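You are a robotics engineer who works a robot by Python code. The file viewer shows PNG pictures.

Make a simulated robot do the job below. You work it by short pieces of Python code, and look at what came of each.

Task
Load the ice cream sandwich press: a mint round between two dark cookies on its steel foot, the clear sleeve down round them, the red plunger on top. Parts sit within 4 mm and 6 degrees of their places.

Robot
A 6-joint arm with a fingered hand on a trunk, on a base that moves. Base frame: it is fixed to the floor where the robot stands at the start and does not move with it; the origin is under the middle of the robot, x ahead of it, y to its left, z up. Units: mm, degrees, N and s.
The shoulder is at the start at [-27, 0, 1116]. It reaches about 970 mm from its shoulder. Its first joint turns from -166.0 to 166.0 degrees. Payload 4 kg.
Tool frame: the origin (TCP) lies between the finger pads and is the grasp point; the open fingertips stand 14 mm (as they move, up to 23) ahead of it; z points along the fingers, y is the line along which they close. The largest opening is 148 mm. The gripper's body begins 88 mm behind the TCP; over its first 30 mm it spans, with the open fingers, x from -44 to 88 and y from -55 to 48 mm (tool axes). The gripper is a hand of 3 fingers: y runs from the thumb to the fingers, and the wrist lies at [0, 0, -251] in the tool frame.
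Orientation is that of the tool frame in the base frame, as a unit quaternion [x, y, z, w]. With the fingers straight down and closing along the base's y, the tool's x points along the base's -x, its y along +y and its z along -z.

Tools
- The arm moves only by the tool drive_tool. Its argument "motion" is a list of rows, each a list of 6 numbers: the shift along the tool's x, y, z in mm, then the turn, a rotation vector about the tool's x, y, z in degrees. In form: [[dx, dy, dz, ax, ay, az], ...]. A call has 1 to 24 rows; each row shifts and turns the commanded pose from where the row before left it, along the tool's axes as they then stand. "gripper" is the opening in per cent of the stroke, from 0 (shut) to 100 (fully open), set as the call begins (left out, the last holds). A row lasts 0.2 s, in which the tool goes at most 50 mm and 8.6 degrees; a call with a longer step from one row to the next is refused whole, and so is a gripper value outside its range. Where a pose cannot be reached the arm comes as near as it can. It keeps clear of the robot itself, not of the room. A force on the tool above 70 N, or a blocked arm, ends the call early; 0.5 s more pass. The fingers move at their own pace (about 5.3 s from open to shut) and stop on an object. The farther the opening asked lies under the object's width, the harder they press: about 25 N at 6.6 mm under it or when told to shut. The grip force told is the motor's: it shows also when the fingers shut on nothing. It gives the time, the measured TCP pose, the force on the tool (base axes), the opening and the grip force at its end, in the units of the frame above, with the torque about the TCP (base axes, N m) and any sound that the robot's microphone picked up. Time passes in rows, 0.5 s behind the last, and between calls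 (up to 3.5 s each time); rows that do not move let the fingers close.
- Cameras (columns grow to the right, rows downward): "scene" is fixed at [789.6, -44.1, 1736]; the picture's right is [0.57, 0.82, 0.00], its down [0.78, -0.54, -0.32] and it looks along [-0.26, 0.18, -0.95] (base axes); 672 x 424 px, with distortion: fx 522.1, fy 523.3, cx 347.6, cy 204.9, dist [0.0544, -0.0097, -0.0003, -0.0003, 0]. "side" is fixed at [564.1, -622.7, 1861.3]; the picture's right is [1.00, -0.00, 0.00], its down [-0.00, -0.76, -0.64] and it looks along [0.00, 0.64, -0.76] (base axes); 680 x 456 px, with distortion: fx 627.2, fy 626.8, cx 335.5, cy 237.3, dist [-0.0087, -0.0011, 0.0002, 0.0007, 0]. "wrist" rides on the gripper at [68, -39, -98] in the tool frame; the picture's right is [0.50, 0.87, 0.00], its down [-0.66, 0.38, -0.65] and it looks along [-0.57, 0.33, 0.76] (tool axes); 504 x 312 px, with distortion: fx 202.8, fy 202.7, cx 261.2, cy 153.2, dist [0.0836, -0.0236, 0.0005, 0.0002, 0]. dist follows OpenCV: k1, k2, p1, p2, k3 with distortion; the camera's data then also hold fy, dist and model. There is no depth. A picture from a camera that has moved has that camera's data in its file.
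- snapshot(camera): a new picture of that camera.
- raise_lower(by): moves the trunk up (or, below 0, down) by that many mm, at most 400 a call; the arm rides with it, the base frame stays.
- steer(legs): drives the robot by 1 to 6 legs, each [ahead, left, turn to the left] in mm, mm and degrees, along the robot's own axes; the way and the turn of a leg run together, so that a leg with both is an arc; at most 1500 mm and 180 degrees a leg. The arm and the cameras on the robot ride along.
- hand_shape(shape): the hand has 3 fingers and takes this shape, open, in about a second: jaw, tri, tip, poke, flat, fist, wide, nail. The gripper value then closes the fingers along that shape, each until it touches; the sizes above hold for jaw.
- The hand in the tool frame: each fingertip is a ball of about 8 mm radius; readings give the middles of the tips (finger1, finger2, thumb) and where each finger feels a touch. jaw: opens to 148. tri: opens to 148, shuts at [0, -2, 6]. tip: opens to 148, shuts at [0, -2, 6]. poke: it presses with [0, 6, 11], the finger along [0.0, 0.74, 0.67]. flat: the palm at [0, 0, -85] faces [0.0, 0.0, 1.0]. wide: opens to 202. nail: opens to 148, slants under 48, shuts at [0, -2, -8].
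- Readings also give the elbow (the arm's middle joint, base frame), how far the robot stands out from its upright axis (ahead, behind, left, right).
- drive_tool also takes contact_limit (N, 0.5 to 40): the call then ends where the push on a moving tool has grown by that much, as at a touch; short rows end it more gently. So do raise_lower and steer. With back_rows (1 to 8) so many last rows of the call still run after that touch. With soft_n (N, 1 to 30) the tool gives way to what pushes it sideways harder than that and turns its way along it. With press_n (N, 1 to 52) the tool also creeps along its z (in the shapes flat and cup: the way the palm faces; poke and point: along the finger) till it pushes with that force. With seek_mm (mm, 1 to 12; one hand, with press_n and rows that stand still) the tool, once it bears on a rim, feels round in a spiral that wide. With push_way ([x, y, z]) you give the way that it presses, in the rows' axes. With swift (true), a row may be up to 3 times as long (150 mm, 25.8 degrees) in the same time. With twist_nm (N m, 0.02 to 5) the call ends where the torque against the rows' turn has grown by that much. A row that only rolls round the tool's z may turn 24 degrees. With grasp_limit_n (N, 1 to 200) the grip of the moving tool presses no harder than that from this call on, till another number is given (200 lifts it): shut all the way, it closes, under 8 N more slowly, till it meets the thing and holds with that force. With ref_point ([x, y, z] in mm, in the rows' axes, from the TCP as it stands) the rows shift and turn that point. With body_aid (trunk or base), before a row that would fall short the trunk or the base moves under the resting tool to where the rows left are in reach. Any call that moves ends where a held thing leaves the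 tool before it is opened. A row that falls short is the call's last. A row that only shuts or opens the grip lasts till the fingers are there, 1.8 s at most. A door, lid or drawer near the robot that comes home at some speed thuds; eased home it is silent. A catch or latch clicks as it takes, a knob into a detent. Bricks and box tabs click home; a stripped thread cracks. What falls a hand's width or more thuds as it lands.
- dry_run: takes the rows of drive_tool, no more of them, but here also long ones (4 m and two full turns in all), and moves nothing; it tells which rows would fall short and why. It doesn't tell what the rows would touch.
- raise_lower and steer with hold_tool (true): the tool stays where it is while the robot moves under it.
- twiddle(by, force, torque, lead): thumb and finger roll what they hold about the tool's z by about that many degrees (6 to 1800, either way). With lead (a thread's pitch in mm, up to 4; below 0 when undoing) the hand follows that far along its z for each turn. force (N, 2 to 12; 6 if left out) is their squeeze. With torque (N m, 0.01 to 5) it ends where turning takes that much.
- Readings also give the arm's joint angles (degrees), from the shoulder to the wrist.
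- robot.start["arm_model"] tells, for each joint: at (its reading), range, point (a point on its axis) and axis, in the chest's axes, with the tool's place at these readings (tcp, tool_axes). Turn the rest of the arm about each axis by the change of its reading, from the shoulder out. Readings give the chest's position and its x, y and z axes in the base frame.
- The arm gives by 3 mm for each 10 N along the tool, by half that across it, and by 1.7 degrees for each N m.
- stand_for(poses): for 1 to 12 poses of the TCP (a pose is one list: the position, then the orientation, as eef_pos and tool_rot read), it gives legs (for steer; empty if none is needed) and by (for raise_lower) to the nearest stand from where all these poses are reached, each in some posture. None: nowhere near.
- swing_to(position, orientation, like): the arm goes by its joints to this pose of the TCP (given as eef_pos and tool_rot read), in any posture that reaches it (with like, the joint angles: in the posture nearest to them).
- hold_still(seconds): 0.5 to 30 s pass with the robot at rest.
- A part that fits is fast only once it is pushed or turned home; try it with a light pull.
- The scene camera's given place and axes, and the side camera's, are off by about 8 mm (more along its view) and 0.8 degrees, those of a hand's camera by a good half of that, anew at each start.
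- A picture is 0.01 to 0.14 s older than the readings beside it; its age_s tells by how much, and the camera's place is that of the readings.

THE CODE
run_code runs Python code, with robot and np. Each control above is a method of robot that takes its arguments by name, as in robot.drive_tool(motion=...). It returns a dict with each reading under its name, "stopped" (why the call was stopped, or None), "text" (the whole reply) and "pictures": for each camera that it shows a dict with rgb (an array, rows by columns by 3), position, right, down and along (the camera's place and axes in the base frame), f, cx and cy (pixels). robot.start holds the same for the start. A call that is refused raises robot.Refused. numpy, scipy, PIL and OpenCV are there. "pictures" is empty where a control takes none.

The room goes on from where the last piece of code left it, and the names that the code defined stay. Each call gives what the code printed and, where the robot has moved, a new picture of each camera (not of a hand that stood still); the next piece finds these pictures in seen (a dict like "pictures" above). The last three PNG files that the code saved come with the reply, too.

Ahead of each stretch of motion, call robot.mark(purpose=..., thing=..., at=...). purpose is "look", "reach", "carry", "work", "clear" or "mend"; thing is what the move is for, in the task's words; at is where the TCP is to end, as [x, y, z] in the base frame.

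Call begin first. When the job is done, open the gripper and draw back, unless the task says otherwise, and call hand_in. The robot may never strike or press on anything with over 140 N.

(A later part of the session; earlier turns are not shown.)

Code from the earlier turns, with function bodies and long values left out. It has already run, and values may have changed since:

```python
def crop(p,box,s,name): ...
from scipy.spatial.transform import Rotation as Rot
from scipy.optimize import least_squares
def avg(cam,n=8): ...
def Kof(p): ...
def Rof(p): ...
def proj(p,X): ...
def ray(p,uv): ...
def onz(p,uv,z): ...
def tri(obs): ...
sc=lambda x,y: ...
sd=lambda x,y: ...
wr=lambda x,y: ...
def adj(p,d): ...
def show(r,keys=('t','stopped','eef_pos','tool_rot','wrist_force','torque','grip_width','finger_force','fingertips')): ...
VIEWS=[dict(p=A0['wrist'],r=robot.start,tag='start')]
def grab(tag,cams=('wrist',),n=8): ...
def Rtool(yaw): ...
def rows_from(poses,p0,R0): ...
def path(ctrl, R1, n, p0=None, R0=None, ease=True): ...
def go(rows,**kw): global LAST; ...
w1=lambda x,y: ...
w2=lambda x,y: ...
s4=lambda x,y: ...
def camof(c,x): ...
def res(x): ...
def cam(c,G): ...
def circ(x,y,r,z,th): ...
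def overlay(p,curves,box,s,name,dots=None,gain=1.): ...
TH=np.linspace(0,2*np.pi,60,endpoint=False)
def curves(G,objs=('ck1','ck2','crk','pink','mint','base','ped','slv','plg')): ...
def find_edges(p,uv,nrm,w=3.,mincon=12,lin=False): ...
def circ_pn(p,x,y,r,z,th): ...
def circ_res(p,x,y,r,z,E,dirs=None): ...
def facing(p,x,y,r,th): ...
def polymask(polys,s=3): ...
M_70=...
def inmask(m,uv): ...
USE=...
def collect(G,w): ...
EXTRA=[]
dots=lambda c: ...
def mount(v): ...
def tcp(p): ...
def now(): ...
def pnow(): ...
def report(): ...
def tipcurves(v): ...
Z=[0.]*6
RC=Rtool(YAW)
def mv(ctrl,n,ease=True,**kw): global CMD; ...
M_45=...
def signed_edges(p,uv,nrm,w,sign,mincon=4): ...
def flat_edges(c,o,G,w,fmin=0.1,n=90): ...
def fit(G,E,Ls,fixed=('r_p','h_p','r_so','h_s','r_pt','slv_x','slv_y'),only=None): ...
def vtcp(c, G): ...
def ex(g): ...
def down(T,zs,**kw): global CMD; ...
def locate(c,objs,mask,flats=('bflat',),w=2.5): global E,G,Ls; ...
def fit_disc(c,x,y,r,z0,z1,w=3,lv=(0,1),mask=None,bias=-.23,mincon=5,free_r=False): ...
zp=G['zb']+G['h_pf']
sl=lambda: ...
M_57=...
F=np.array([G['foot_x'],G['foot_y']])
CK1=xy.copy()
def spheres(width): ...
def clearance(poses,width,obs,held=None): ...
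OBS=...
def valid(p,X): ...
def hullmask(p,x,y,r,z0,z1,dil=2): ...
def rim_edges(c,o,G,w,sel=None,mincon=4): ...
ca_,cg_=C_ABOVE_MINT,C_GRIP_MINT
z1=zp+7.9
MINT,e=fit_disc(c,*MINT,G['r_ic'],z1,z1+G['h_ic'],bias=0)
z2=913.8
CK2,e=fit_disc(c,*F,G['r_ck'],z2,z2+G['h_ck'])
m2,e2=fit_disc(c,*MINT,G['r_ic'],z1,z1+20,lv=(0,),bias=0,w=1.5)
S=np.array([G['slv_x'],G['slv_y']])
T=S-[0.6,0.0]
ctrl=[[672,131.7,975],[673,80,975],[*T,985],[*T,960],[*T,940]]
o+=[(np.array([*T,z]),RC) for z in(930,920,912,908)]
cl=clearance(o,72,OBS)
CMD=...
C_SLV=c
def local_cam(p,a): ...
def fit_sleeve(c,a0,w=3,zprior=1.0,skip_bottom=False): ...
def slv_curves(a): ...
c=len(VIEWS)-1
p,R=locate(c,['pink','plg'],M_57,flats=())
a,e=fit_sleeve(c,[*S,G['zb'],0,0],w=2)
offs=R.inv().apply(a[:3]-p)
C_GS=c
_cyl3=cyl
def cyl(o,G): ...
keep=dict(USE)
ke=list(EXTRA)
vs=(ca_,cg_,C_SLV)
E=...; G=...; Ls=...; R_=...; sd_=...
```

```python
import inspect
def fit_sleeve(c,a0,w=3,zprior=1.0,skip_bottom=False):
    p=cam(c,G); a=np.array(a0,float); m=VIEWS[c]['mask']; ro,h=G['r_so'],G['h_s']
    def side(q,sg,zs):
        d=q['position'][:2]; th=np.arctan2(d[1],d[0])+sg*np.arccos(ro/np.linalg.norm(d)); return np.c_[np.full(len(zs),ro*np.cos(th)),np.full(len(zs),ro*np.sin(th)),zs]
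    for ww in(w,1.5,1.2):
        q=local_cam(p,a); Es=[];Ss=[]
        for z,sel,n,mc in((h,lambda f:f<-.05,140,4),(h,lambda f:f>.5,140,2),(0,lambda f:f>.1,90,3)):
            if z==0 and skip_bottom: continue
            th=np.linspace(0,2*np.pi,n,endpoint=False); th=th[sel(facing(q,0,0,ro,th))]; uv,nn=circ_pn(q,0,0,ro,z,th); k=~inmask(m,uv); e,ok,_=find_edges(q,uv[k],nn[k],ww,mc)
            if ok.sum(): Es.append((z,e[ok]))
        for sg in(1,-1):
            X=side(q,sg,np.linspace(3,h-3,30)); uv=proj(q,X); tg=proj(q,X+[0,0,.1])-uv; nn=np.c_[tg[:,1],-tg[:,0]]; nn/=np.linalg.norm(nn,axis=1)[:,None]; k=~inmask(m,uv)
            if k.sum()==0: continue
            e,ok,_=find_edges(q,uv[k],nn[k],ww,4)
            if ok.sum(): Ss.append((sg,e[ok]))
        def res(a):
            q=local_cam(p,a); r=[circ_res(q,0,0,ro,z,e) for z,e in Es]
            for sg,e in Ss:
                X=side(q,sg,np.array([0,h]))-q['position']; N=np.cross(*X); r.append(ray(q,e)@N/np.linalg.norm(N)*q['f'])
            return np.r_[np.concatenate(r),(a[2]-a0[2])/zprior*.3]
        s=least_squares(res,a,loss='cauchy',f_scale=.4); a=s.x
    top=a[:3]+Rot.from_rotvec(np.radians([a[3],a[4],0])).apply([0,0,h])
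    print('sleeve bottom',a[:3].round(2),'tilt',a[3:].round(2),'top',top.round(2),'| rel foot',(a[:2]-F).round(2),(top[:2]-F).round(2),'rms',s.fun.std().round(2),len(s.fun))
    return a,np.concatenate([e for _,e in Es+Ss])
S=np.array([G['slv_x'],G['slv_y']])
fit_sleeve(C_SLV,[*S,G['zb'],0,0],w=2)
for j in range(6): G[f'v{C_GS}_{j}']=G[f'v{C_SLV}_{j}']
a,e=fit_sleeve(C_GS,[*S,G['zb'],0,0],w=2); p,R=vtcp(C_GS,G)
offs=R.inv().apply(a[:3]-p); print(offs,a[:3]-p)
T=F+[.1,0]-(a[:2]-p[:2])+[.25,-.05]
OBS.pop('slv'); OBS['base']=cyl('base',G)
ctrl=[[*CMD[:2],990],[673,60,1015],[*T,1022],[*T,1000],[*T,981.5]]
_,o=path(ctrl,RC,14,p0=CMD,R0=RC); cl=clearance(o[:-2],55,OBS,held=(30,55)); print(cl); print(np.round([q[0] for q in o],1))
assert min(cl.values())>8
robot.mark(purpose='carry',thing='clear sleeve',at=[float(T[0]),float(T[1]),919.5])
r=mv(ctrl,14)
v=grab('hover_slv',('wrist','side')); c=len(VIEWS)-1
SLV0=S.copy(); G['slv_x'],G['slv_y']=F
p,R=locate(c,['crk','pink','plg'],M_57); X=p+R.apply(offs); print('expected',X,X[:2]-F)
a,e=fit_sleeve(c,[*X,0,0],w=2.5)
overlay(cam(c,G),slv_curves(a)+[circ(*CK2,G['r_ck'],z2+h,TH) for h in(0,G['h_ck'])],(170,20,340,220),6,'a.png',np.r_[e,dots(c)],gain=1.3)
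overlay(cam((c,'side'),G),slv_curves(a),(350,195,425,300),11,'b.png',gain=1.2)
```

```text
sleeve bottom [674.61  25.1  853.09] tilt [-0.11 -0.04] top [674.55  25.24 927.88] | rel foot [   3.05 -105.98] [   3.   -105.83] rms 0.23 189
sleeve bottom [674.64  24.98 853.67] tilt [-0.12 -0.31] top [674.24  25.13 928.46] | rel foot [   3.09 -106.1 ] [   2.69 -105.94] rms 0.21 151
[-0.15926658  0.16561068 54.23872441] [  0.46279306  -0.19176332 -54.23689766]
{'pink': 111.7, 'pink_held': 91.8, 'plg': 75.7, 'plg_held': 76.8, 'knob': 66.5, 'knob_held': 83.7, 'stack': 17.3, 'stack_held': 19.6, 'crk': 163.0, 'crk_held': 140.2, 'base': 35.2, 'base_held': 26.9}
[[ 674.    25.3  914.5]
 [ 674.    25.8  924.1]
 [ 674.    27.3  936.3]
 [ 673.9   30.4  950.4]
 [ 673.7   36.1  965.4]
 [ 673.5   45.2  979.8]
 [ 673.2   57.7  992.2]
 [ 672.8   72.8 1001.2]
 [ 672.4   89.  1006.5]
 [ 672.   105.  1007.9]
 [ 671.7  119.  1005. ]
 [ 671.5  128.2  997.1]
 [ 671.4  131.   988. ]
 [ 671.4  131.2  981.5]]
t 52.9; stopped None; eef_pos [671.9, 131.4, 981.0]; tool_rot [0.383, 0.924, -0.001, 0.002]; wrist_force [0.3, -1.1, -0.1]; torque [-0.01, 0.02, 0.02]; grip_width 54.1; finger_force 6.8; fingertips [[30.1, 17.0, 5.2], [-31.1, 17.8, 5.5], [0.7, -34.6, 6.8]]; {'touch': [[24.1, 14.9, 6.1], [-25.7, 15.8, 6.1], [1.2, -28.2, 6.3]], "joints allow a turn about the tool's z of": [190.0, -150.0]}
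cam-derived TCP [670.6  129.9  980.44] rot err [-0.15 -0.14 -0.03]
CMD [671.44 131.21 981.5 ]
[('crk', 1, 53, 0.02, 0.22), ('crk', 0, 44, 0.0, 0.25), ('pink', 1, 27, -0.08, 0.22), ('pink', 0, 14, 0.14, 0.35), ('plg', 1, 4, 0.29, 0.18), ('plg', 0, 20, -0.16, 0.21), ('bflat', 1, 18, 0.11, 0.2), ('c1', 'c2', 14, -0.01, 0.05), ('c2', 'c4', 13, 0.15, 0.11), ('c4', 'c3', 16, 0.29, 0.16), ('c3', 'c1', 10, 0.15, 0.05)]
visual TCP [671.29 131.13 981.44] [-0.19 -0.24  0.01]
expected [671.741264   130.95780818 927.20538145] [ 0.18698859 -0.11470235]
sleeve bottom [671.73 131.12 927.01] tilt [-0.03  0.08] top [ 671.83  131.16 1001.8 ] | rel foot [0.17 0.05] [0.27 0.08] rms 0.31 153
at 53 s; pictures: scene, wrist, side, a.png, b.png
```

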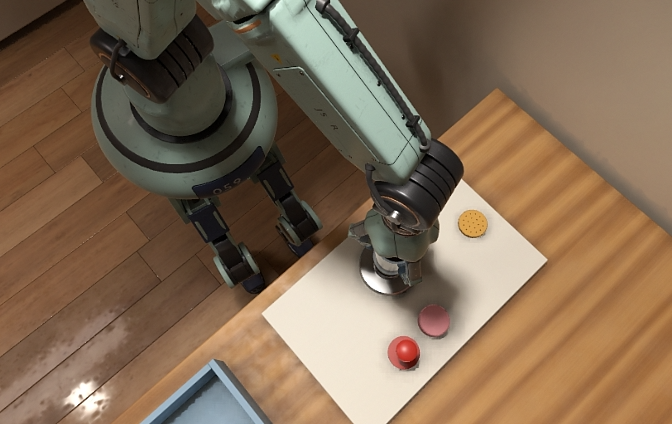

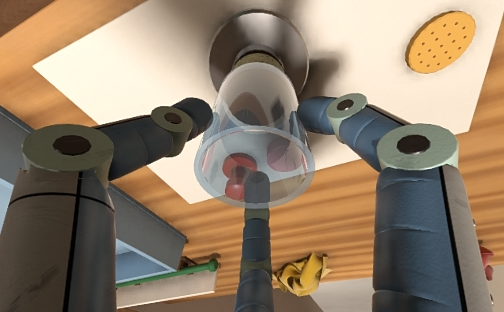

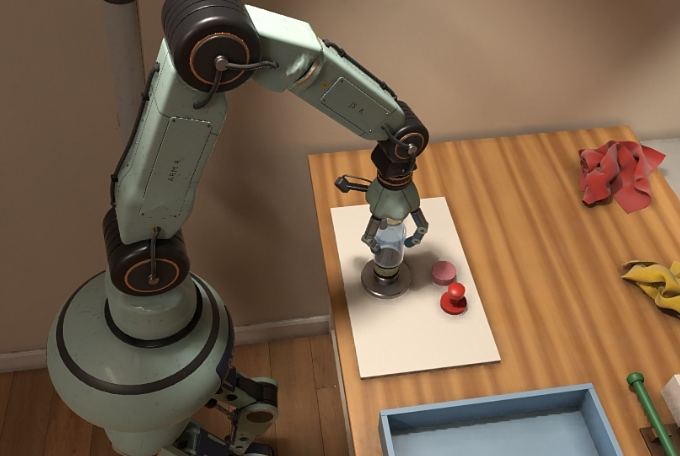

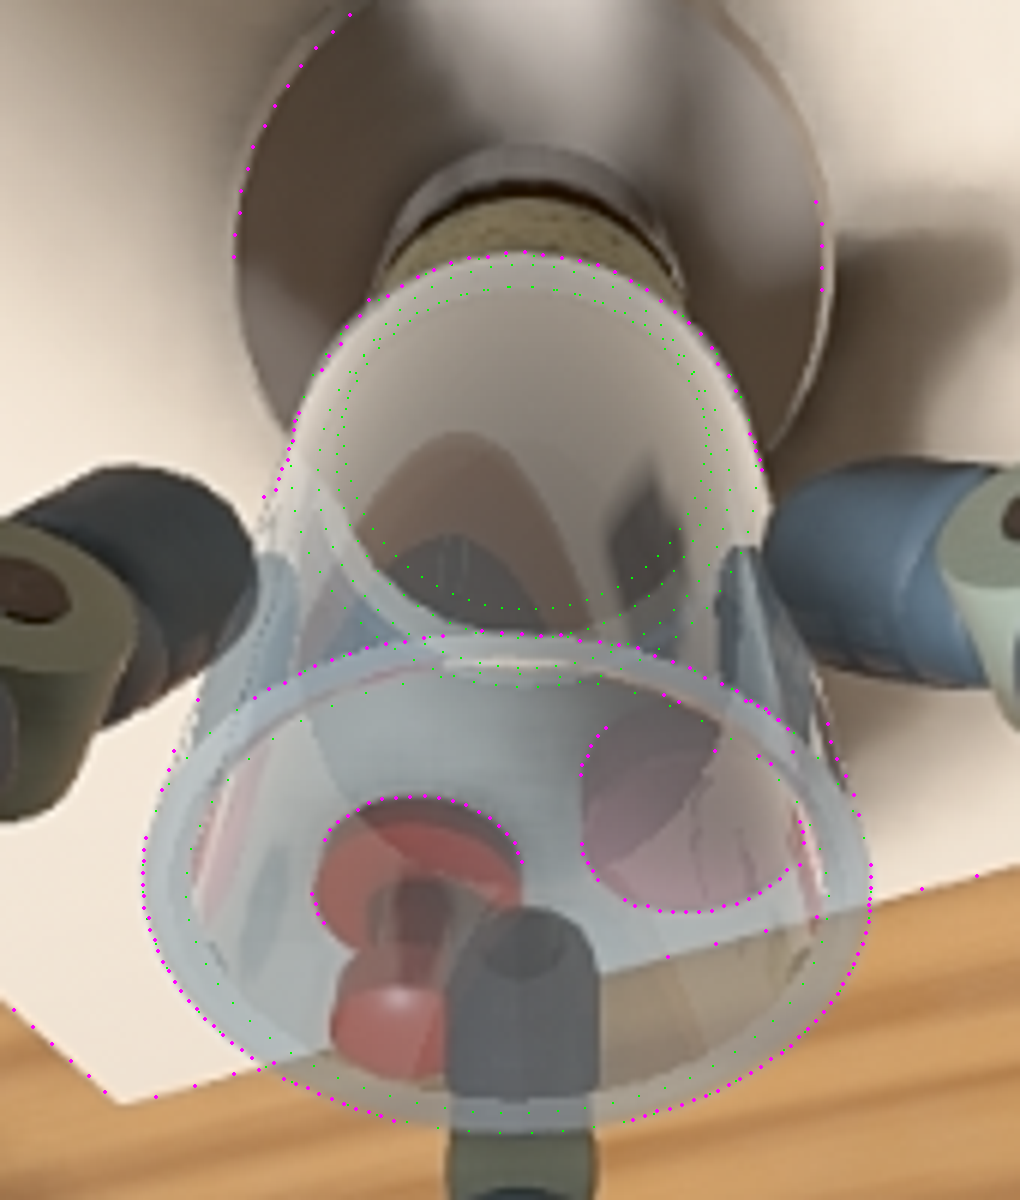

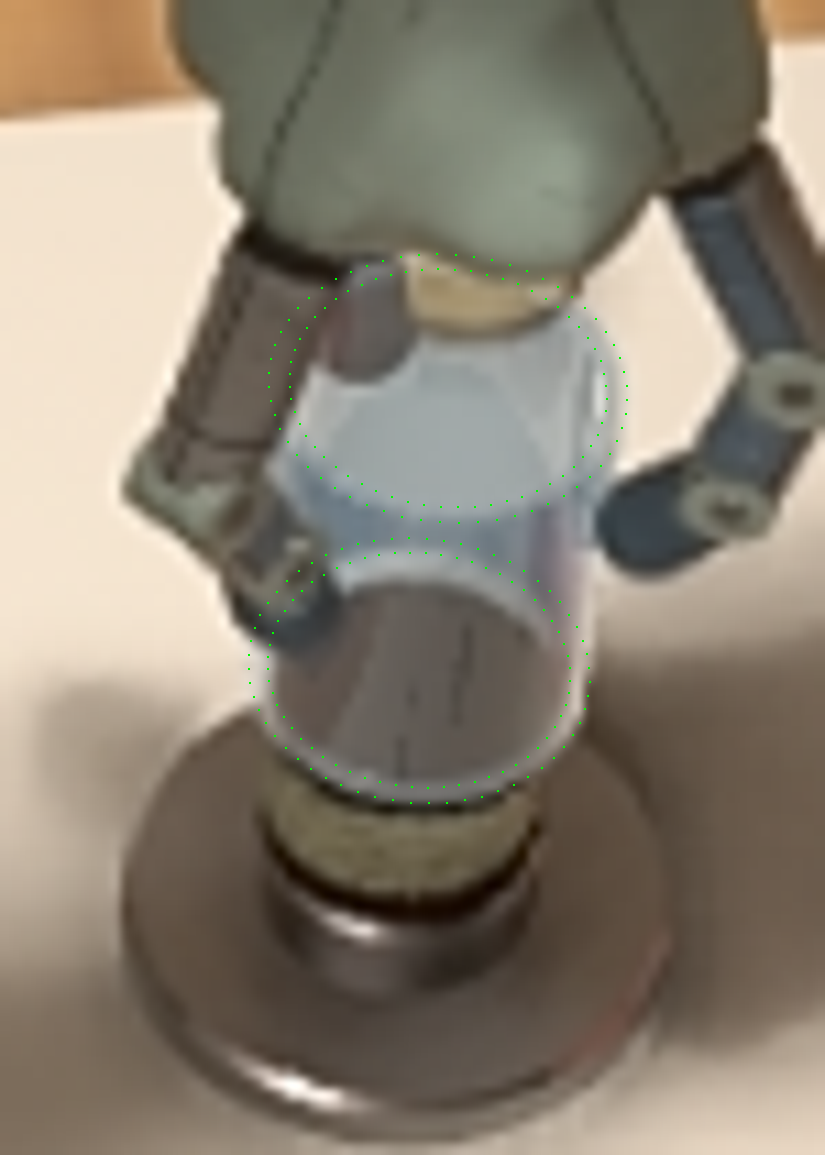

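```python
zs=[979.5,977.5,975.5,973,970,967,963.5,959.5,955.5,951.5,948,944.5,941,938,935,931.5,928,924.5,922,920.3,919.3,918.7]
r=down(CMD[:2]+[-.1,0],zs,contact_limit=3)
v=grab('set_slv',('wrist','side')); c=len(VIEWS)-1
p,R=locate(c,['crk','pink','plg'],M_57); X=p+R.apply(offs); print('expected',X,X[:2]-F)
a,e=fit_sleeve(c,[*X,0,0],w=2.5)
overlay(cam(c,G),slv_curves(a)+[circ(*CK2,G['r_ck'],z2+h,TH) for h in(G['h_ck'],)],(170,15,340,220),6,'a.png',np.r_[e,dots(c)],gain=1.3)
overlay(cam((c,'side'),G),[],(350,205,425,300),11,'b.png',gain=1.2)
```

```text
t 57.5; stopped None; eef_pos [672.0, 131.9, 919.7]; tool_rot [0.383, 0.924, -0.001, 0.002]; wrist_force [-0.2, -0.3, -0.9]; torque [-0.02, 0.0, 0.0]; grip_width 54.2; finger_force 7.0; fingertips [[30.1, 17.0, 5.2], [-31.1, 17.8, 5.5], [0.7, -34.6, 6.8]]; {'touch': [[25.2, 15.0, 5.6], [-26.5, 15.5, 6.3], [1.3, -29.5, 6.1]], "joints allow a turn about the tool's z of": [190.0, -150.0]}
cam-derived TCP [670.3  130.83 919.07] rot err [-0.14 -0.24  0.05]
CMD [671.34 131.21 918.7 ]
[('crk', 1, 23, -0.09, 0.25), ('crk', 0, 45, -0.09, 0.22), ('pink', 1, 22, -0.04, 0.3), ('pink', 0, 3, -0.08, 0.23), ('plg', 1, 7, 0.16, 0.1), ('plg', 0, 6, -0.19, 0.32), ('bflat', 1, 26, 0.05, 0.17), ('c2', 'c4', 11, 0.14, 0.11), ('c4', 'c3', 8, 0.21, 0.09), ('c3', 'c1', 8, 0.41, 0.07)]
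visual TCP [671.29 131.49 919.16] [-0.2  -0.31  0.05]
expected [671.81159627 131.30766448 864.92231237] [0.25732087 0.23515395]
sleeve bottom [671.44 131.64 864.97] tilt [-0.03  0.02] top [671.46 131.68 939.76] | rel foot [-0.12  0.57] [-0.09  0.61] rms 0.21 154
at 58 s; pictures: scene, wrist, side, a.png, b.png
```

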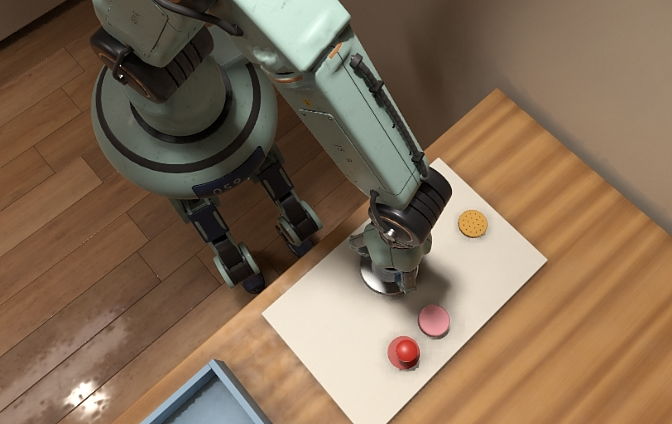

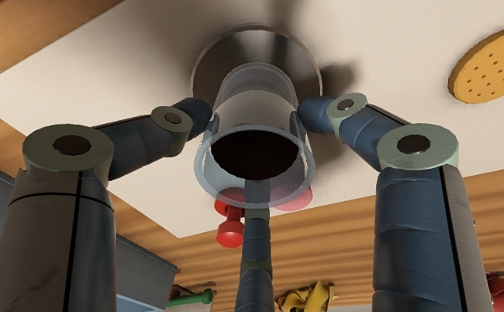

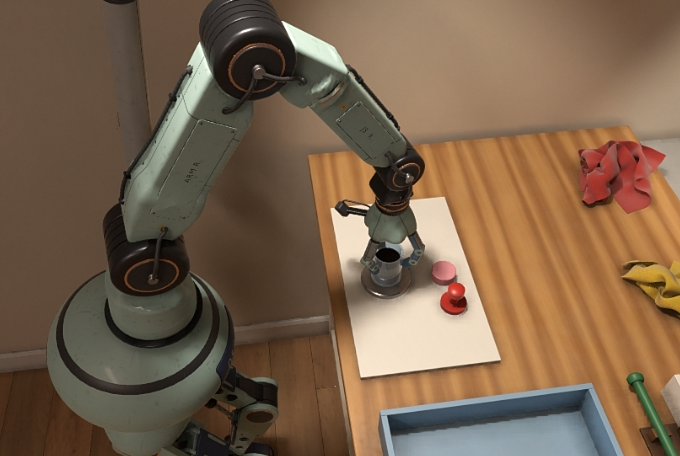

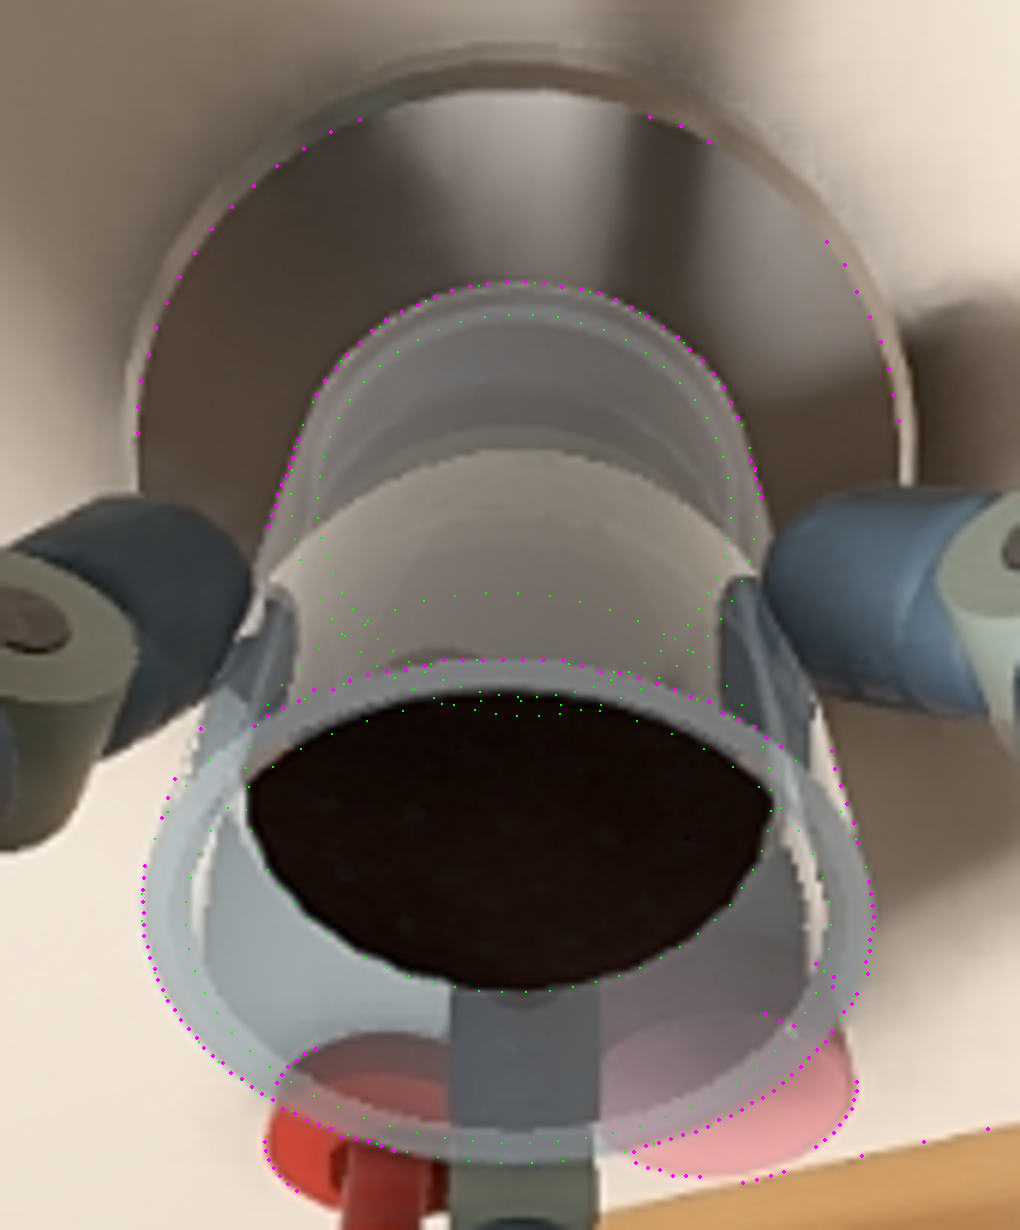

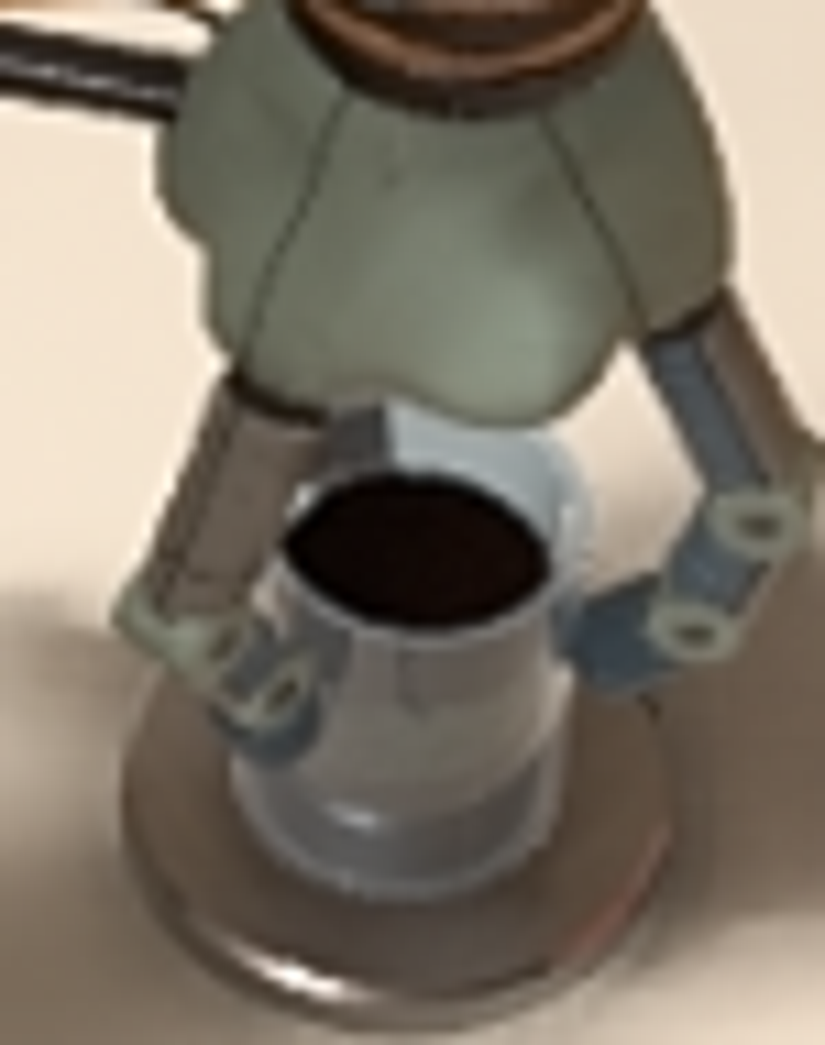

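```python
r=down(CMD[:2]+[0,-.4],[918.3,917.7,917.7,917.7])
PL=np.array([G['plg_x'],G['plg_y']]); zb=G['zb']
kn=lambda:[circ(*PL,15,zb+37,TH),circ(*PL,15,zb+52,TH),circ(*PL,7,zb+12,TH),circ(*PL,25.1,zb+12,TH),circ(*PL,25.1,zb,TH)]
overlay(cam(C_SLV,G),kn(),(295,170,365,255),12,'a.png')
overlay(cam(2,G),kn(),(165,208,225,272),14,'b.png')
overlay(cam('side',G),kn(),(432,275,477,320),18,'c.png')
```

```text
t 58.4; stopped None; eef_pos [671.5, 130.3, 917.7]; tool_rot [0.382, 0.924, 0.0, 0.003]; wrist_force [0.3, 0.5, 3.4]; torque [0.01, 0.02, 0.0]; grip_width 54.5; finger_force 7.4; fingertips [[30.1, 17.0, 5.2], [-30.8, 18.0, 5.2], [-0.4, -33.7, 5.6]]; {'mean force': [0.43, 0.31, 2.71], 'touch': [[25.9, 15.3, 6.4], [-25.9, 16.0, 5.0], [0.9, -29.5, 5.8]], "joints allow a turn about the tool's z of": [190.0, -150.0]}
cam-derived TCP [671.1  130.64 918.96] rot err [-0.1  -0.24  0.08]
CMD [671.34 130.81 917.7 ]
at 58 s; pictures: scene, wrist, side, a.png, b.png, c.png
```

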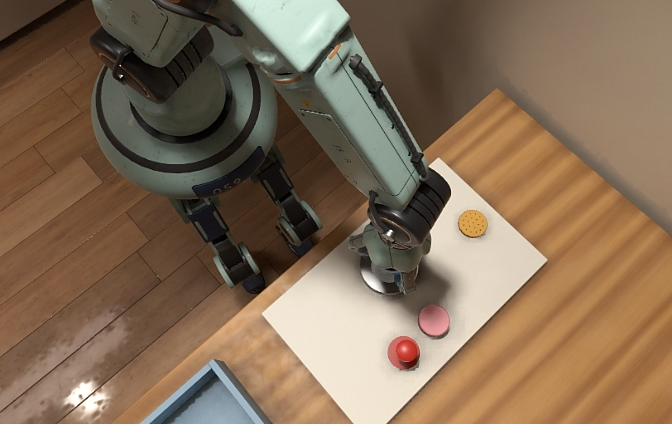

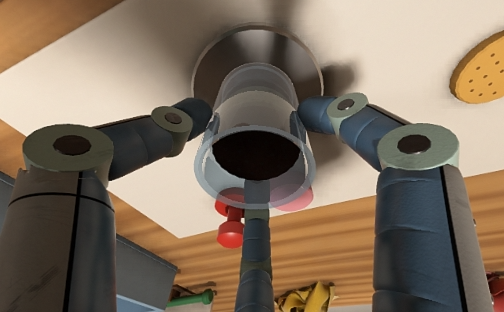

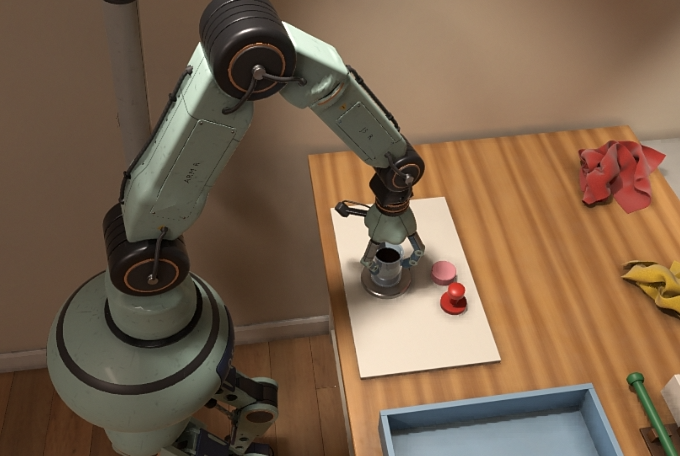

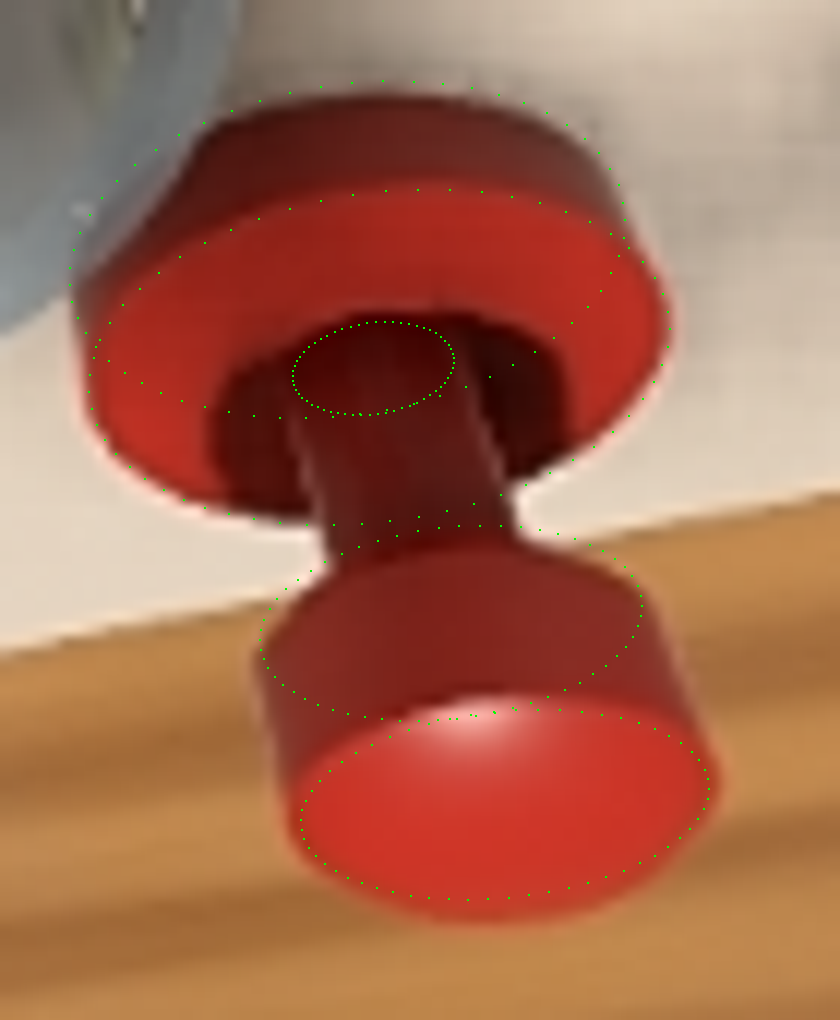

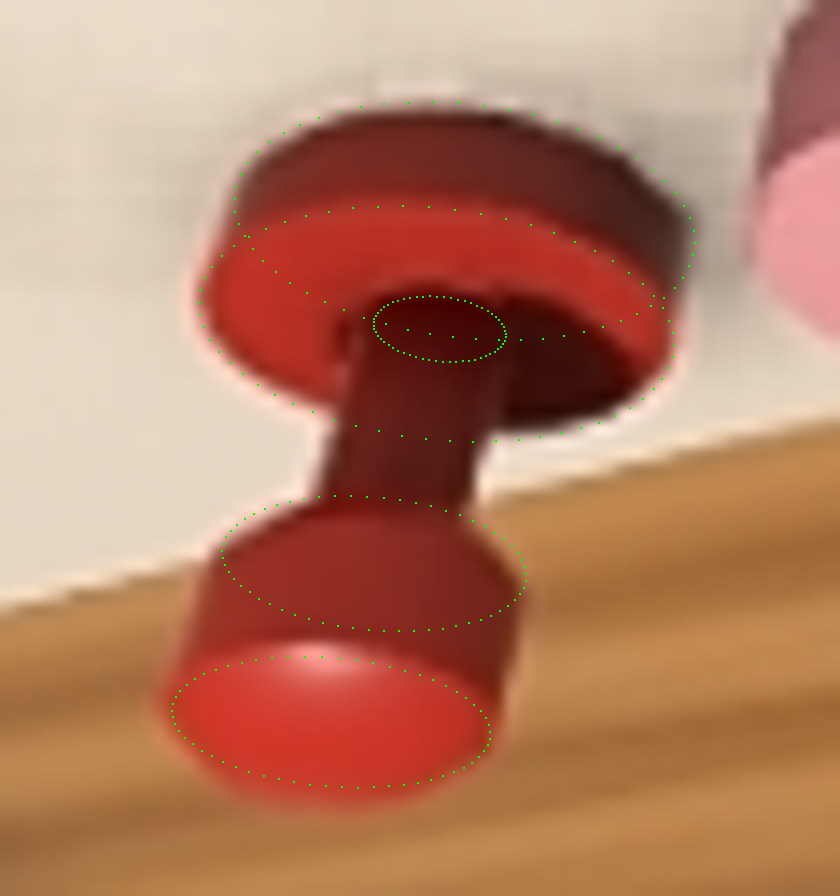

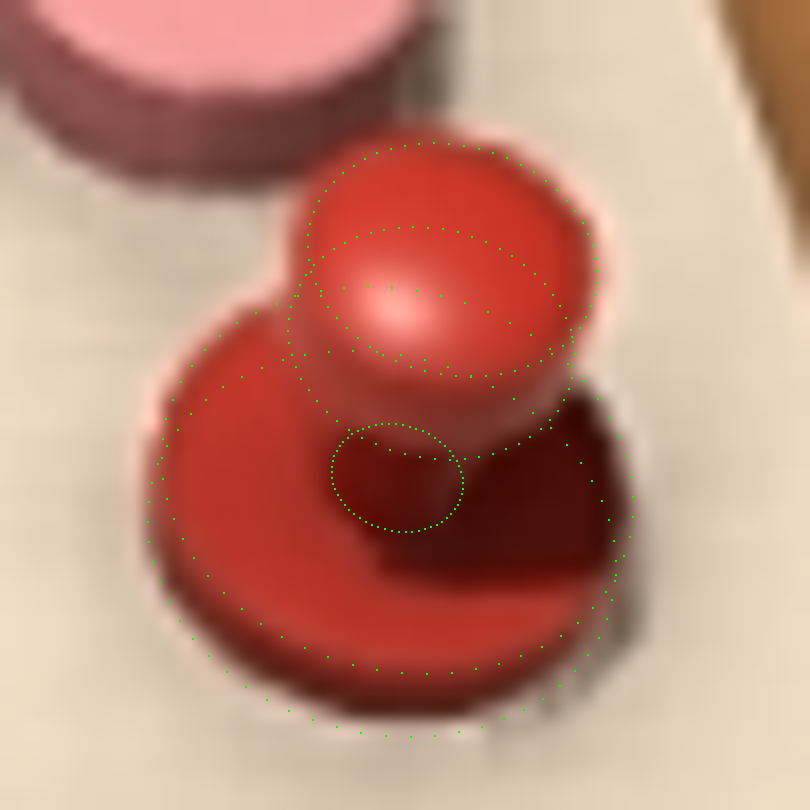

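```python
robot.mark(purpose='clear',thing='clear sleeve',at=[671.3,131,960])
r=down([671.2,131.1],[918.7,918.9,925,940,960],gripper=49)
v=grab('left_slv',('wrist','side')); c=len(VIEWS)-1
p,R=locate(c,['crk','pink','plg'],M_70)
A_SLV,e=fit_sleeve(c,[*F,864.9,0,0],w=2.5,zprior=.3)
overlay(cam(c,G),slv_curves(A_SLV),(170,15,340,185),6,'b.png',np.r_[e,dots(c)],gain=1.3)
OBS['stack']=(*F,30,853,940); OBS['knob']=(*PL,16,853,910)
T=PL-[0.5,0.2]
ctrl=[[671.2,131.1,995],[740,97,990],[*T,985],[*T,950],[*T,925]]
_,o=path(ctrl,RC,9,p0=CMD,R0=RC); o+=[(np.array([*T,z]),RC) for z in(914,907,904.2)]
cl=clearance(o,46,OBS); cl2=clearance(o[:4],72,OBS); print(cl,cl2); print(np.round([q[0] for q in o],1))
assert cl['stack']>4.5 and cl['knob']>4 and cl['pink']>8
robot.mark(purpose='reach',thing='red plunger',at=[float(T[0]),float(T[1]),904.2])
r=go(rows_from(o,CMD,RC),gripper=31); CMD=o[-1][0].copy()
v=grab('at_plg',('wrist','side')); c=len(VIEWS)-1; C_PL=c
kn=lambda:[circ(*PL,16,zb+38,TH),circ(*PL,16,zb+51.5,TH),circ(*PL,25.3,zb+11.3,TH),circ(*PL,25.1,zb,TH)]
overlay(cam(c,G),kn(),(0,0,504,312),3,'a.png')
```

```text
t 59.9; stopped None; eef_pos [671.2, 131.4, 960.3]; tool_rot [0.383, 0.924, 0.0, 0.003]; wrist_force [-0.3, -0.5, 0.2]; torque [0.0, 0.0, -0.01]; grip_width 72.7; finger_force 0.1; fingertips [[37.7, 21.7, 5.4], [-37.8, 21.4, 5.5], [-0.2, -44.0, 5.3]]; {"joints allow a turn about the tool's z of": [190.0, -150.0]}
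cam-derived TCP [670.77 130.1  960.01] rot err [-0.08 -0.29  0.03]
CMD [671.2 131.1 960. ]
[('crk', 1, 57, -0.01, 0.19), ('crk', 0, 47, -0.08, 0.22), ('pink', 1, 31, -0.1, 0.13), ('pink', 0, 9, -0.09, 0.31), ('plg', 1, 6, 0.26, 0.18), ('plg', 0, 21, -0.27, 0.18), ('bflat', 1, 22, 0.07, 0.16), ('c1', 'c2', 5, -0.04, 0.06), ('c2', 'c4', 15, 0.1, 0.13), ('c4', 'c3', 14, 0.25, 0.22), ('c3', 'c1', 10, 0.18, 0.08)]
visual TCP [670.86 130.57 960.27] [-0.14 -0.33  0.01]
sleeve bottom [671.51 130.99 864.86] tilt [-0.03  0.08] top [671.61 131.03 939.66] | rel foot [-0.05 -0.08] [ 0.06 -0.04] rms 0.21 200
{'pink': 19.7, 'plg': 24.5, 'knob': 5.6, 'stack': 5.0, 'crk': 136.9, 'base': 72.8} {'pink': 86.0, 'plg': 104.5, 'knob': 61.4, 'stack': 10.6, 'crk': 129.3, 'base': 80.6}
[[674.5 129.5 970.6]
 [688.3 122.6 980.3]
 [708.9 112.2 984.5]
 [732.6 100.3 984.4]
 [756.8  88.1 979.9]
 [778.7  77.  970.1]
 [793.6  69.4 954. ]
 [798.4  67.  936.5]
 [798.7  66.8 925. ]
 [798.7  66.8 914. ]
 [798.7  66.8 907. ]
 [798.7  66.8 904.2]]
t 62.5; stopped None; eef_pos [799.2, 66.1, 903.4]; tool_rot [0.383, 0.924, -0.001, 0.002]; wrist_force [0.0, -0.2, 0.7]; torque [-0.02, 0.01, -0.01]; grip_width 45.4; finger_force 0.1; fingertips [[27.1, 14.9, 6.5], [-26.1, 14.6, 6.7], [0.1, -30.4, 6.7]]; {"joints allow a turn about the tool's z of": [210.0, -130.0]}
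at 63 s; pictures: scene, wrist, side, b.png, a.png
```

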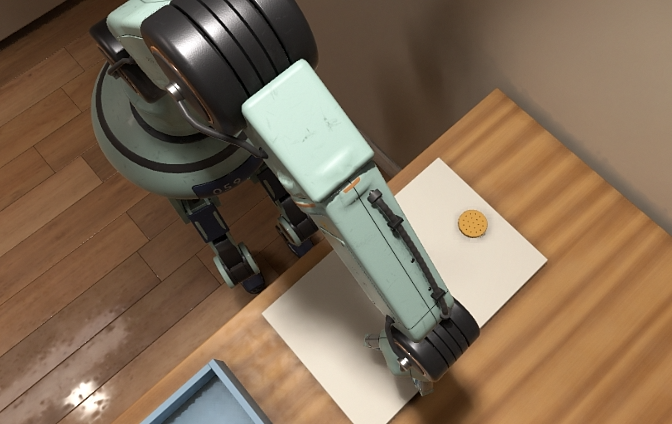

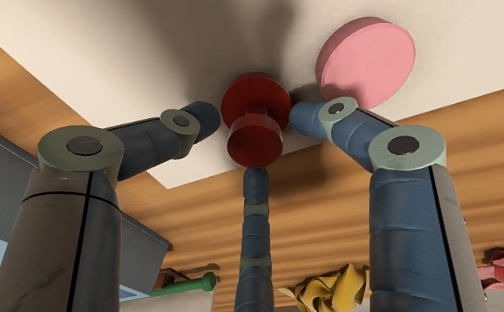

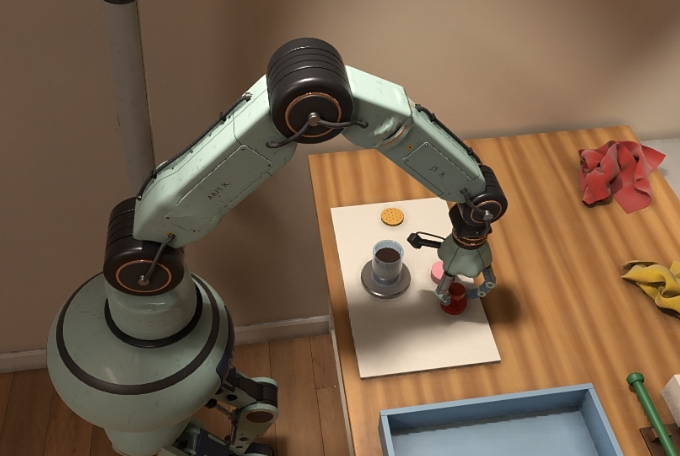

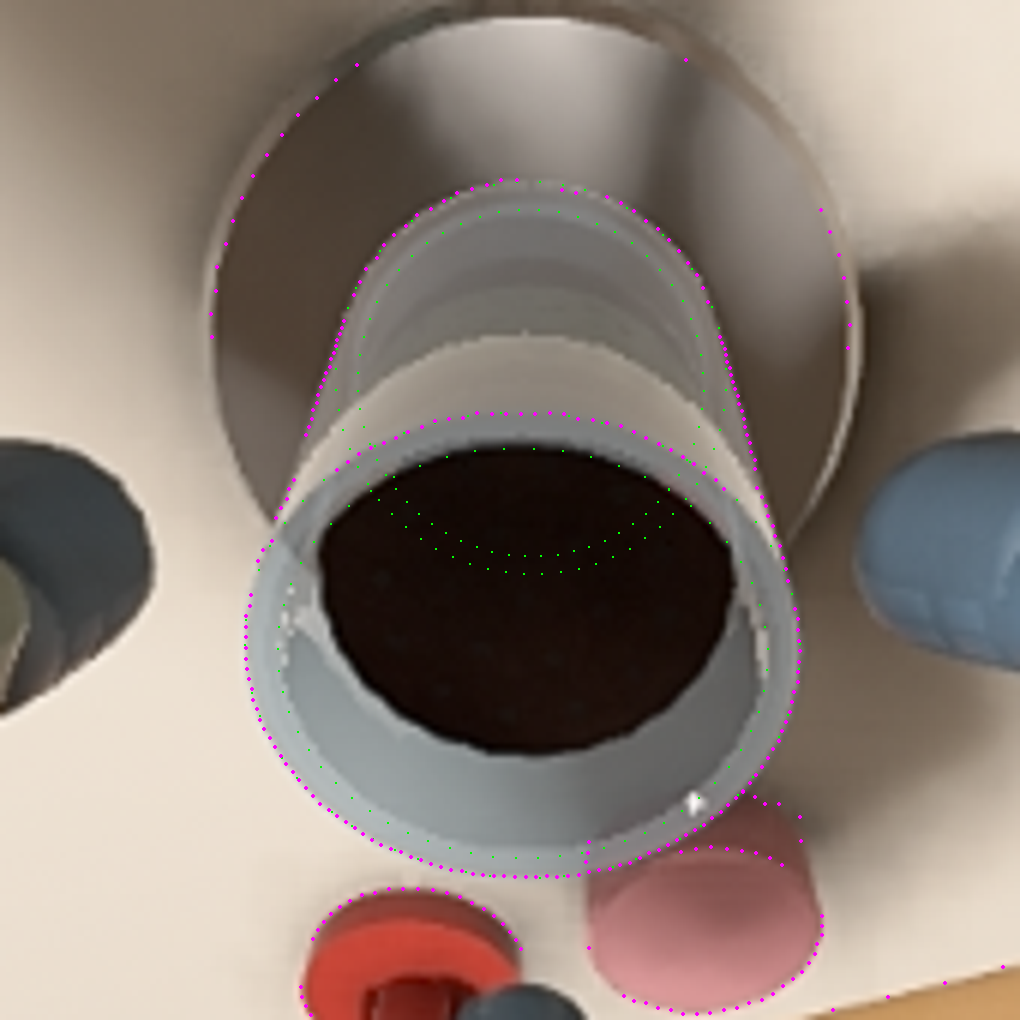

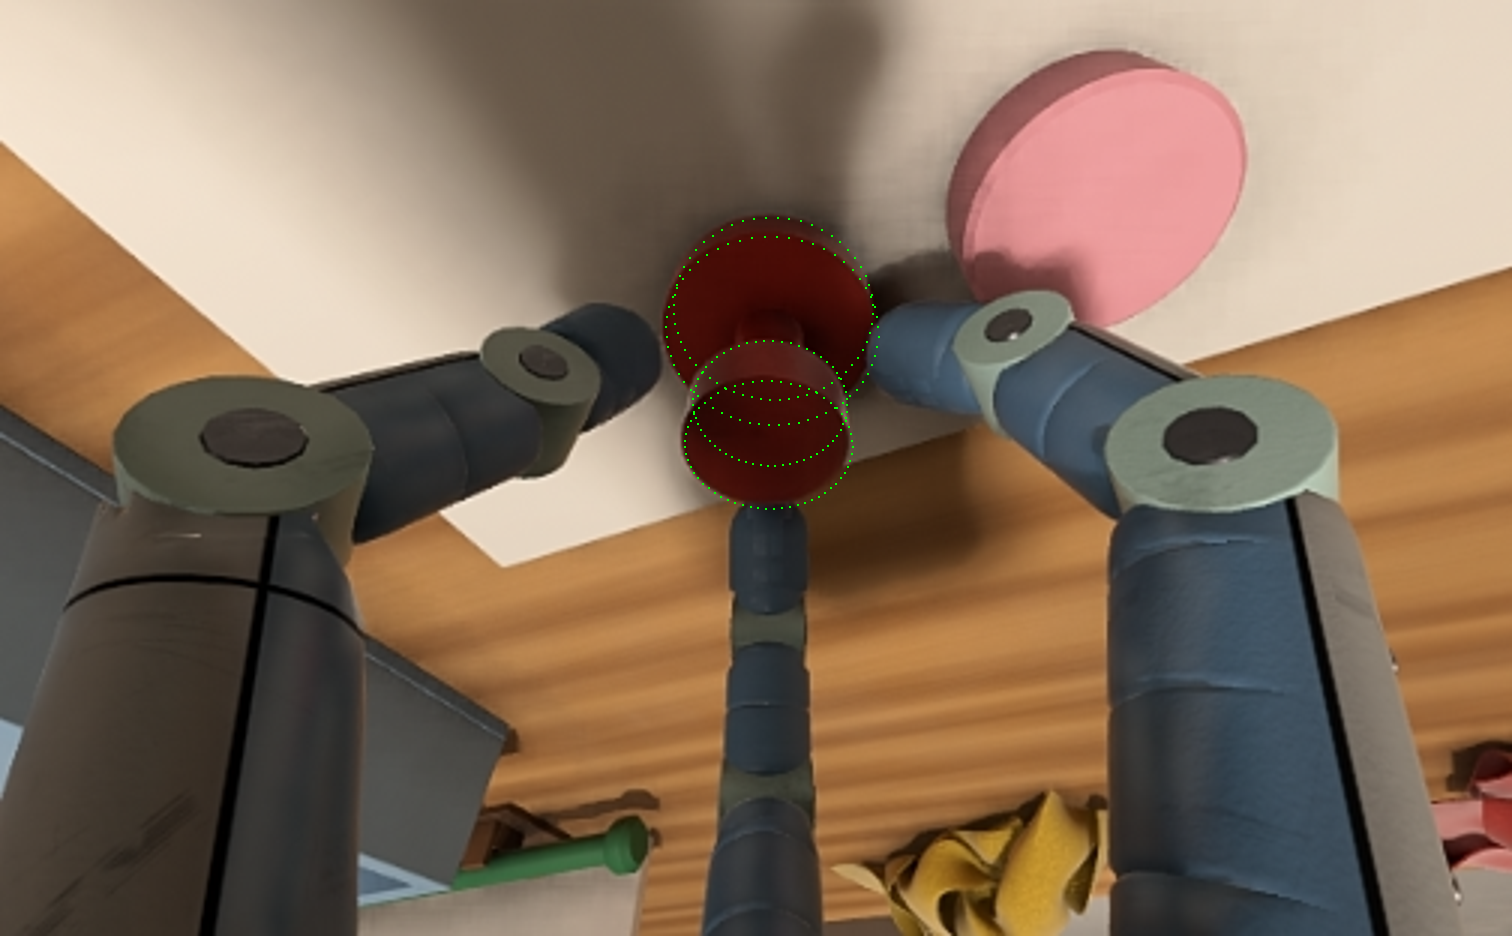

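```python
p,R=locate(c,['pink'],M_45,flats=())
km=M_45|hullmask(cam(c,G),*PL,16,zb+38,zb+52)
xy0,e=fit_disc(c,*PL,G['r_pl'],zb,zb+11.5,mask=km,free_r=True)
k0,e2=fit_disc(c,*PL,16,zb+38,zb+51.5,lv=(1,),free_r=True)
overlay(cam(c,G),kn(),(200,55,315,180),9,'b.png',np.r_[e,e2],gain=1.5)
r=go([Z,Z],gripper=0,grasp_limit_n=7)
v=grab('grip_plg',('wrist','side')); c=len(VIEWS)-1; C_GP=c
p,R=locate(c,['pink'],M_45,flats=())
overlay(cam(c,G),kn(),(0,0,504,312),3,'c.png')
overlay(cam(c,G),kn(),(200,55,315,180),9,'a.png',gain=1.5)
```

```text
[('pink', 1, 76, -0.03, 0.11), ('pink', 0, 55, -0.14, 0.14), ('c2', 'c4', 12, 0.08, 0.11), ('c4', 'c3', 8, 0.06, 0.09)]
visual TCP [798.69  67.12 905.07] [-0.2  -0.14 -0.01]
disc [799.56  66.57  25.57] rel foot [128.  -64.5] rms 0.3 47
disc [799.15  66.63  16.25] rel foot [127.6  -64.44] rms 0.26 48
t 64.1; stopped None; eef_pos [799.2, 66.2, 903.6]; tool_rot [0.383, 0.924, -0.001, 0.003]; wrist_force [-0.9, -0.8, 0.2]; torque [0.01, 0.04, 0.02]; grip_width 27.8; finger_force 6.4; fingertips [[18.5, 10.7, 5.5], [-18.4, 10.8, 4.6], [0.1, -19.9, 4.9]]; {'mean force': [0.14, 0.02, 0.15], 'touch': [[13.6, 7.4, 5.0], [-13.4, 8.1, 5.1], [-0.2, -14.1, 5.2]], "joints allow a turn about the tool's z of": [210.0, -130.0]}
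[('pink', 1, 76, -0.04, 0.11), ('pink', 0, 55, -0.18, 0.11), ('c2', 'c4', 12, 0.11, 0.08), ('c4', 'c3', 8, 0.05, 0.1)]
visual TCP [798.74  67.17 905.27] [-0.18 -0.18 -0.01]
at 64 s; pictures: scene, wrist, side, b.png, c.png, a.png
```

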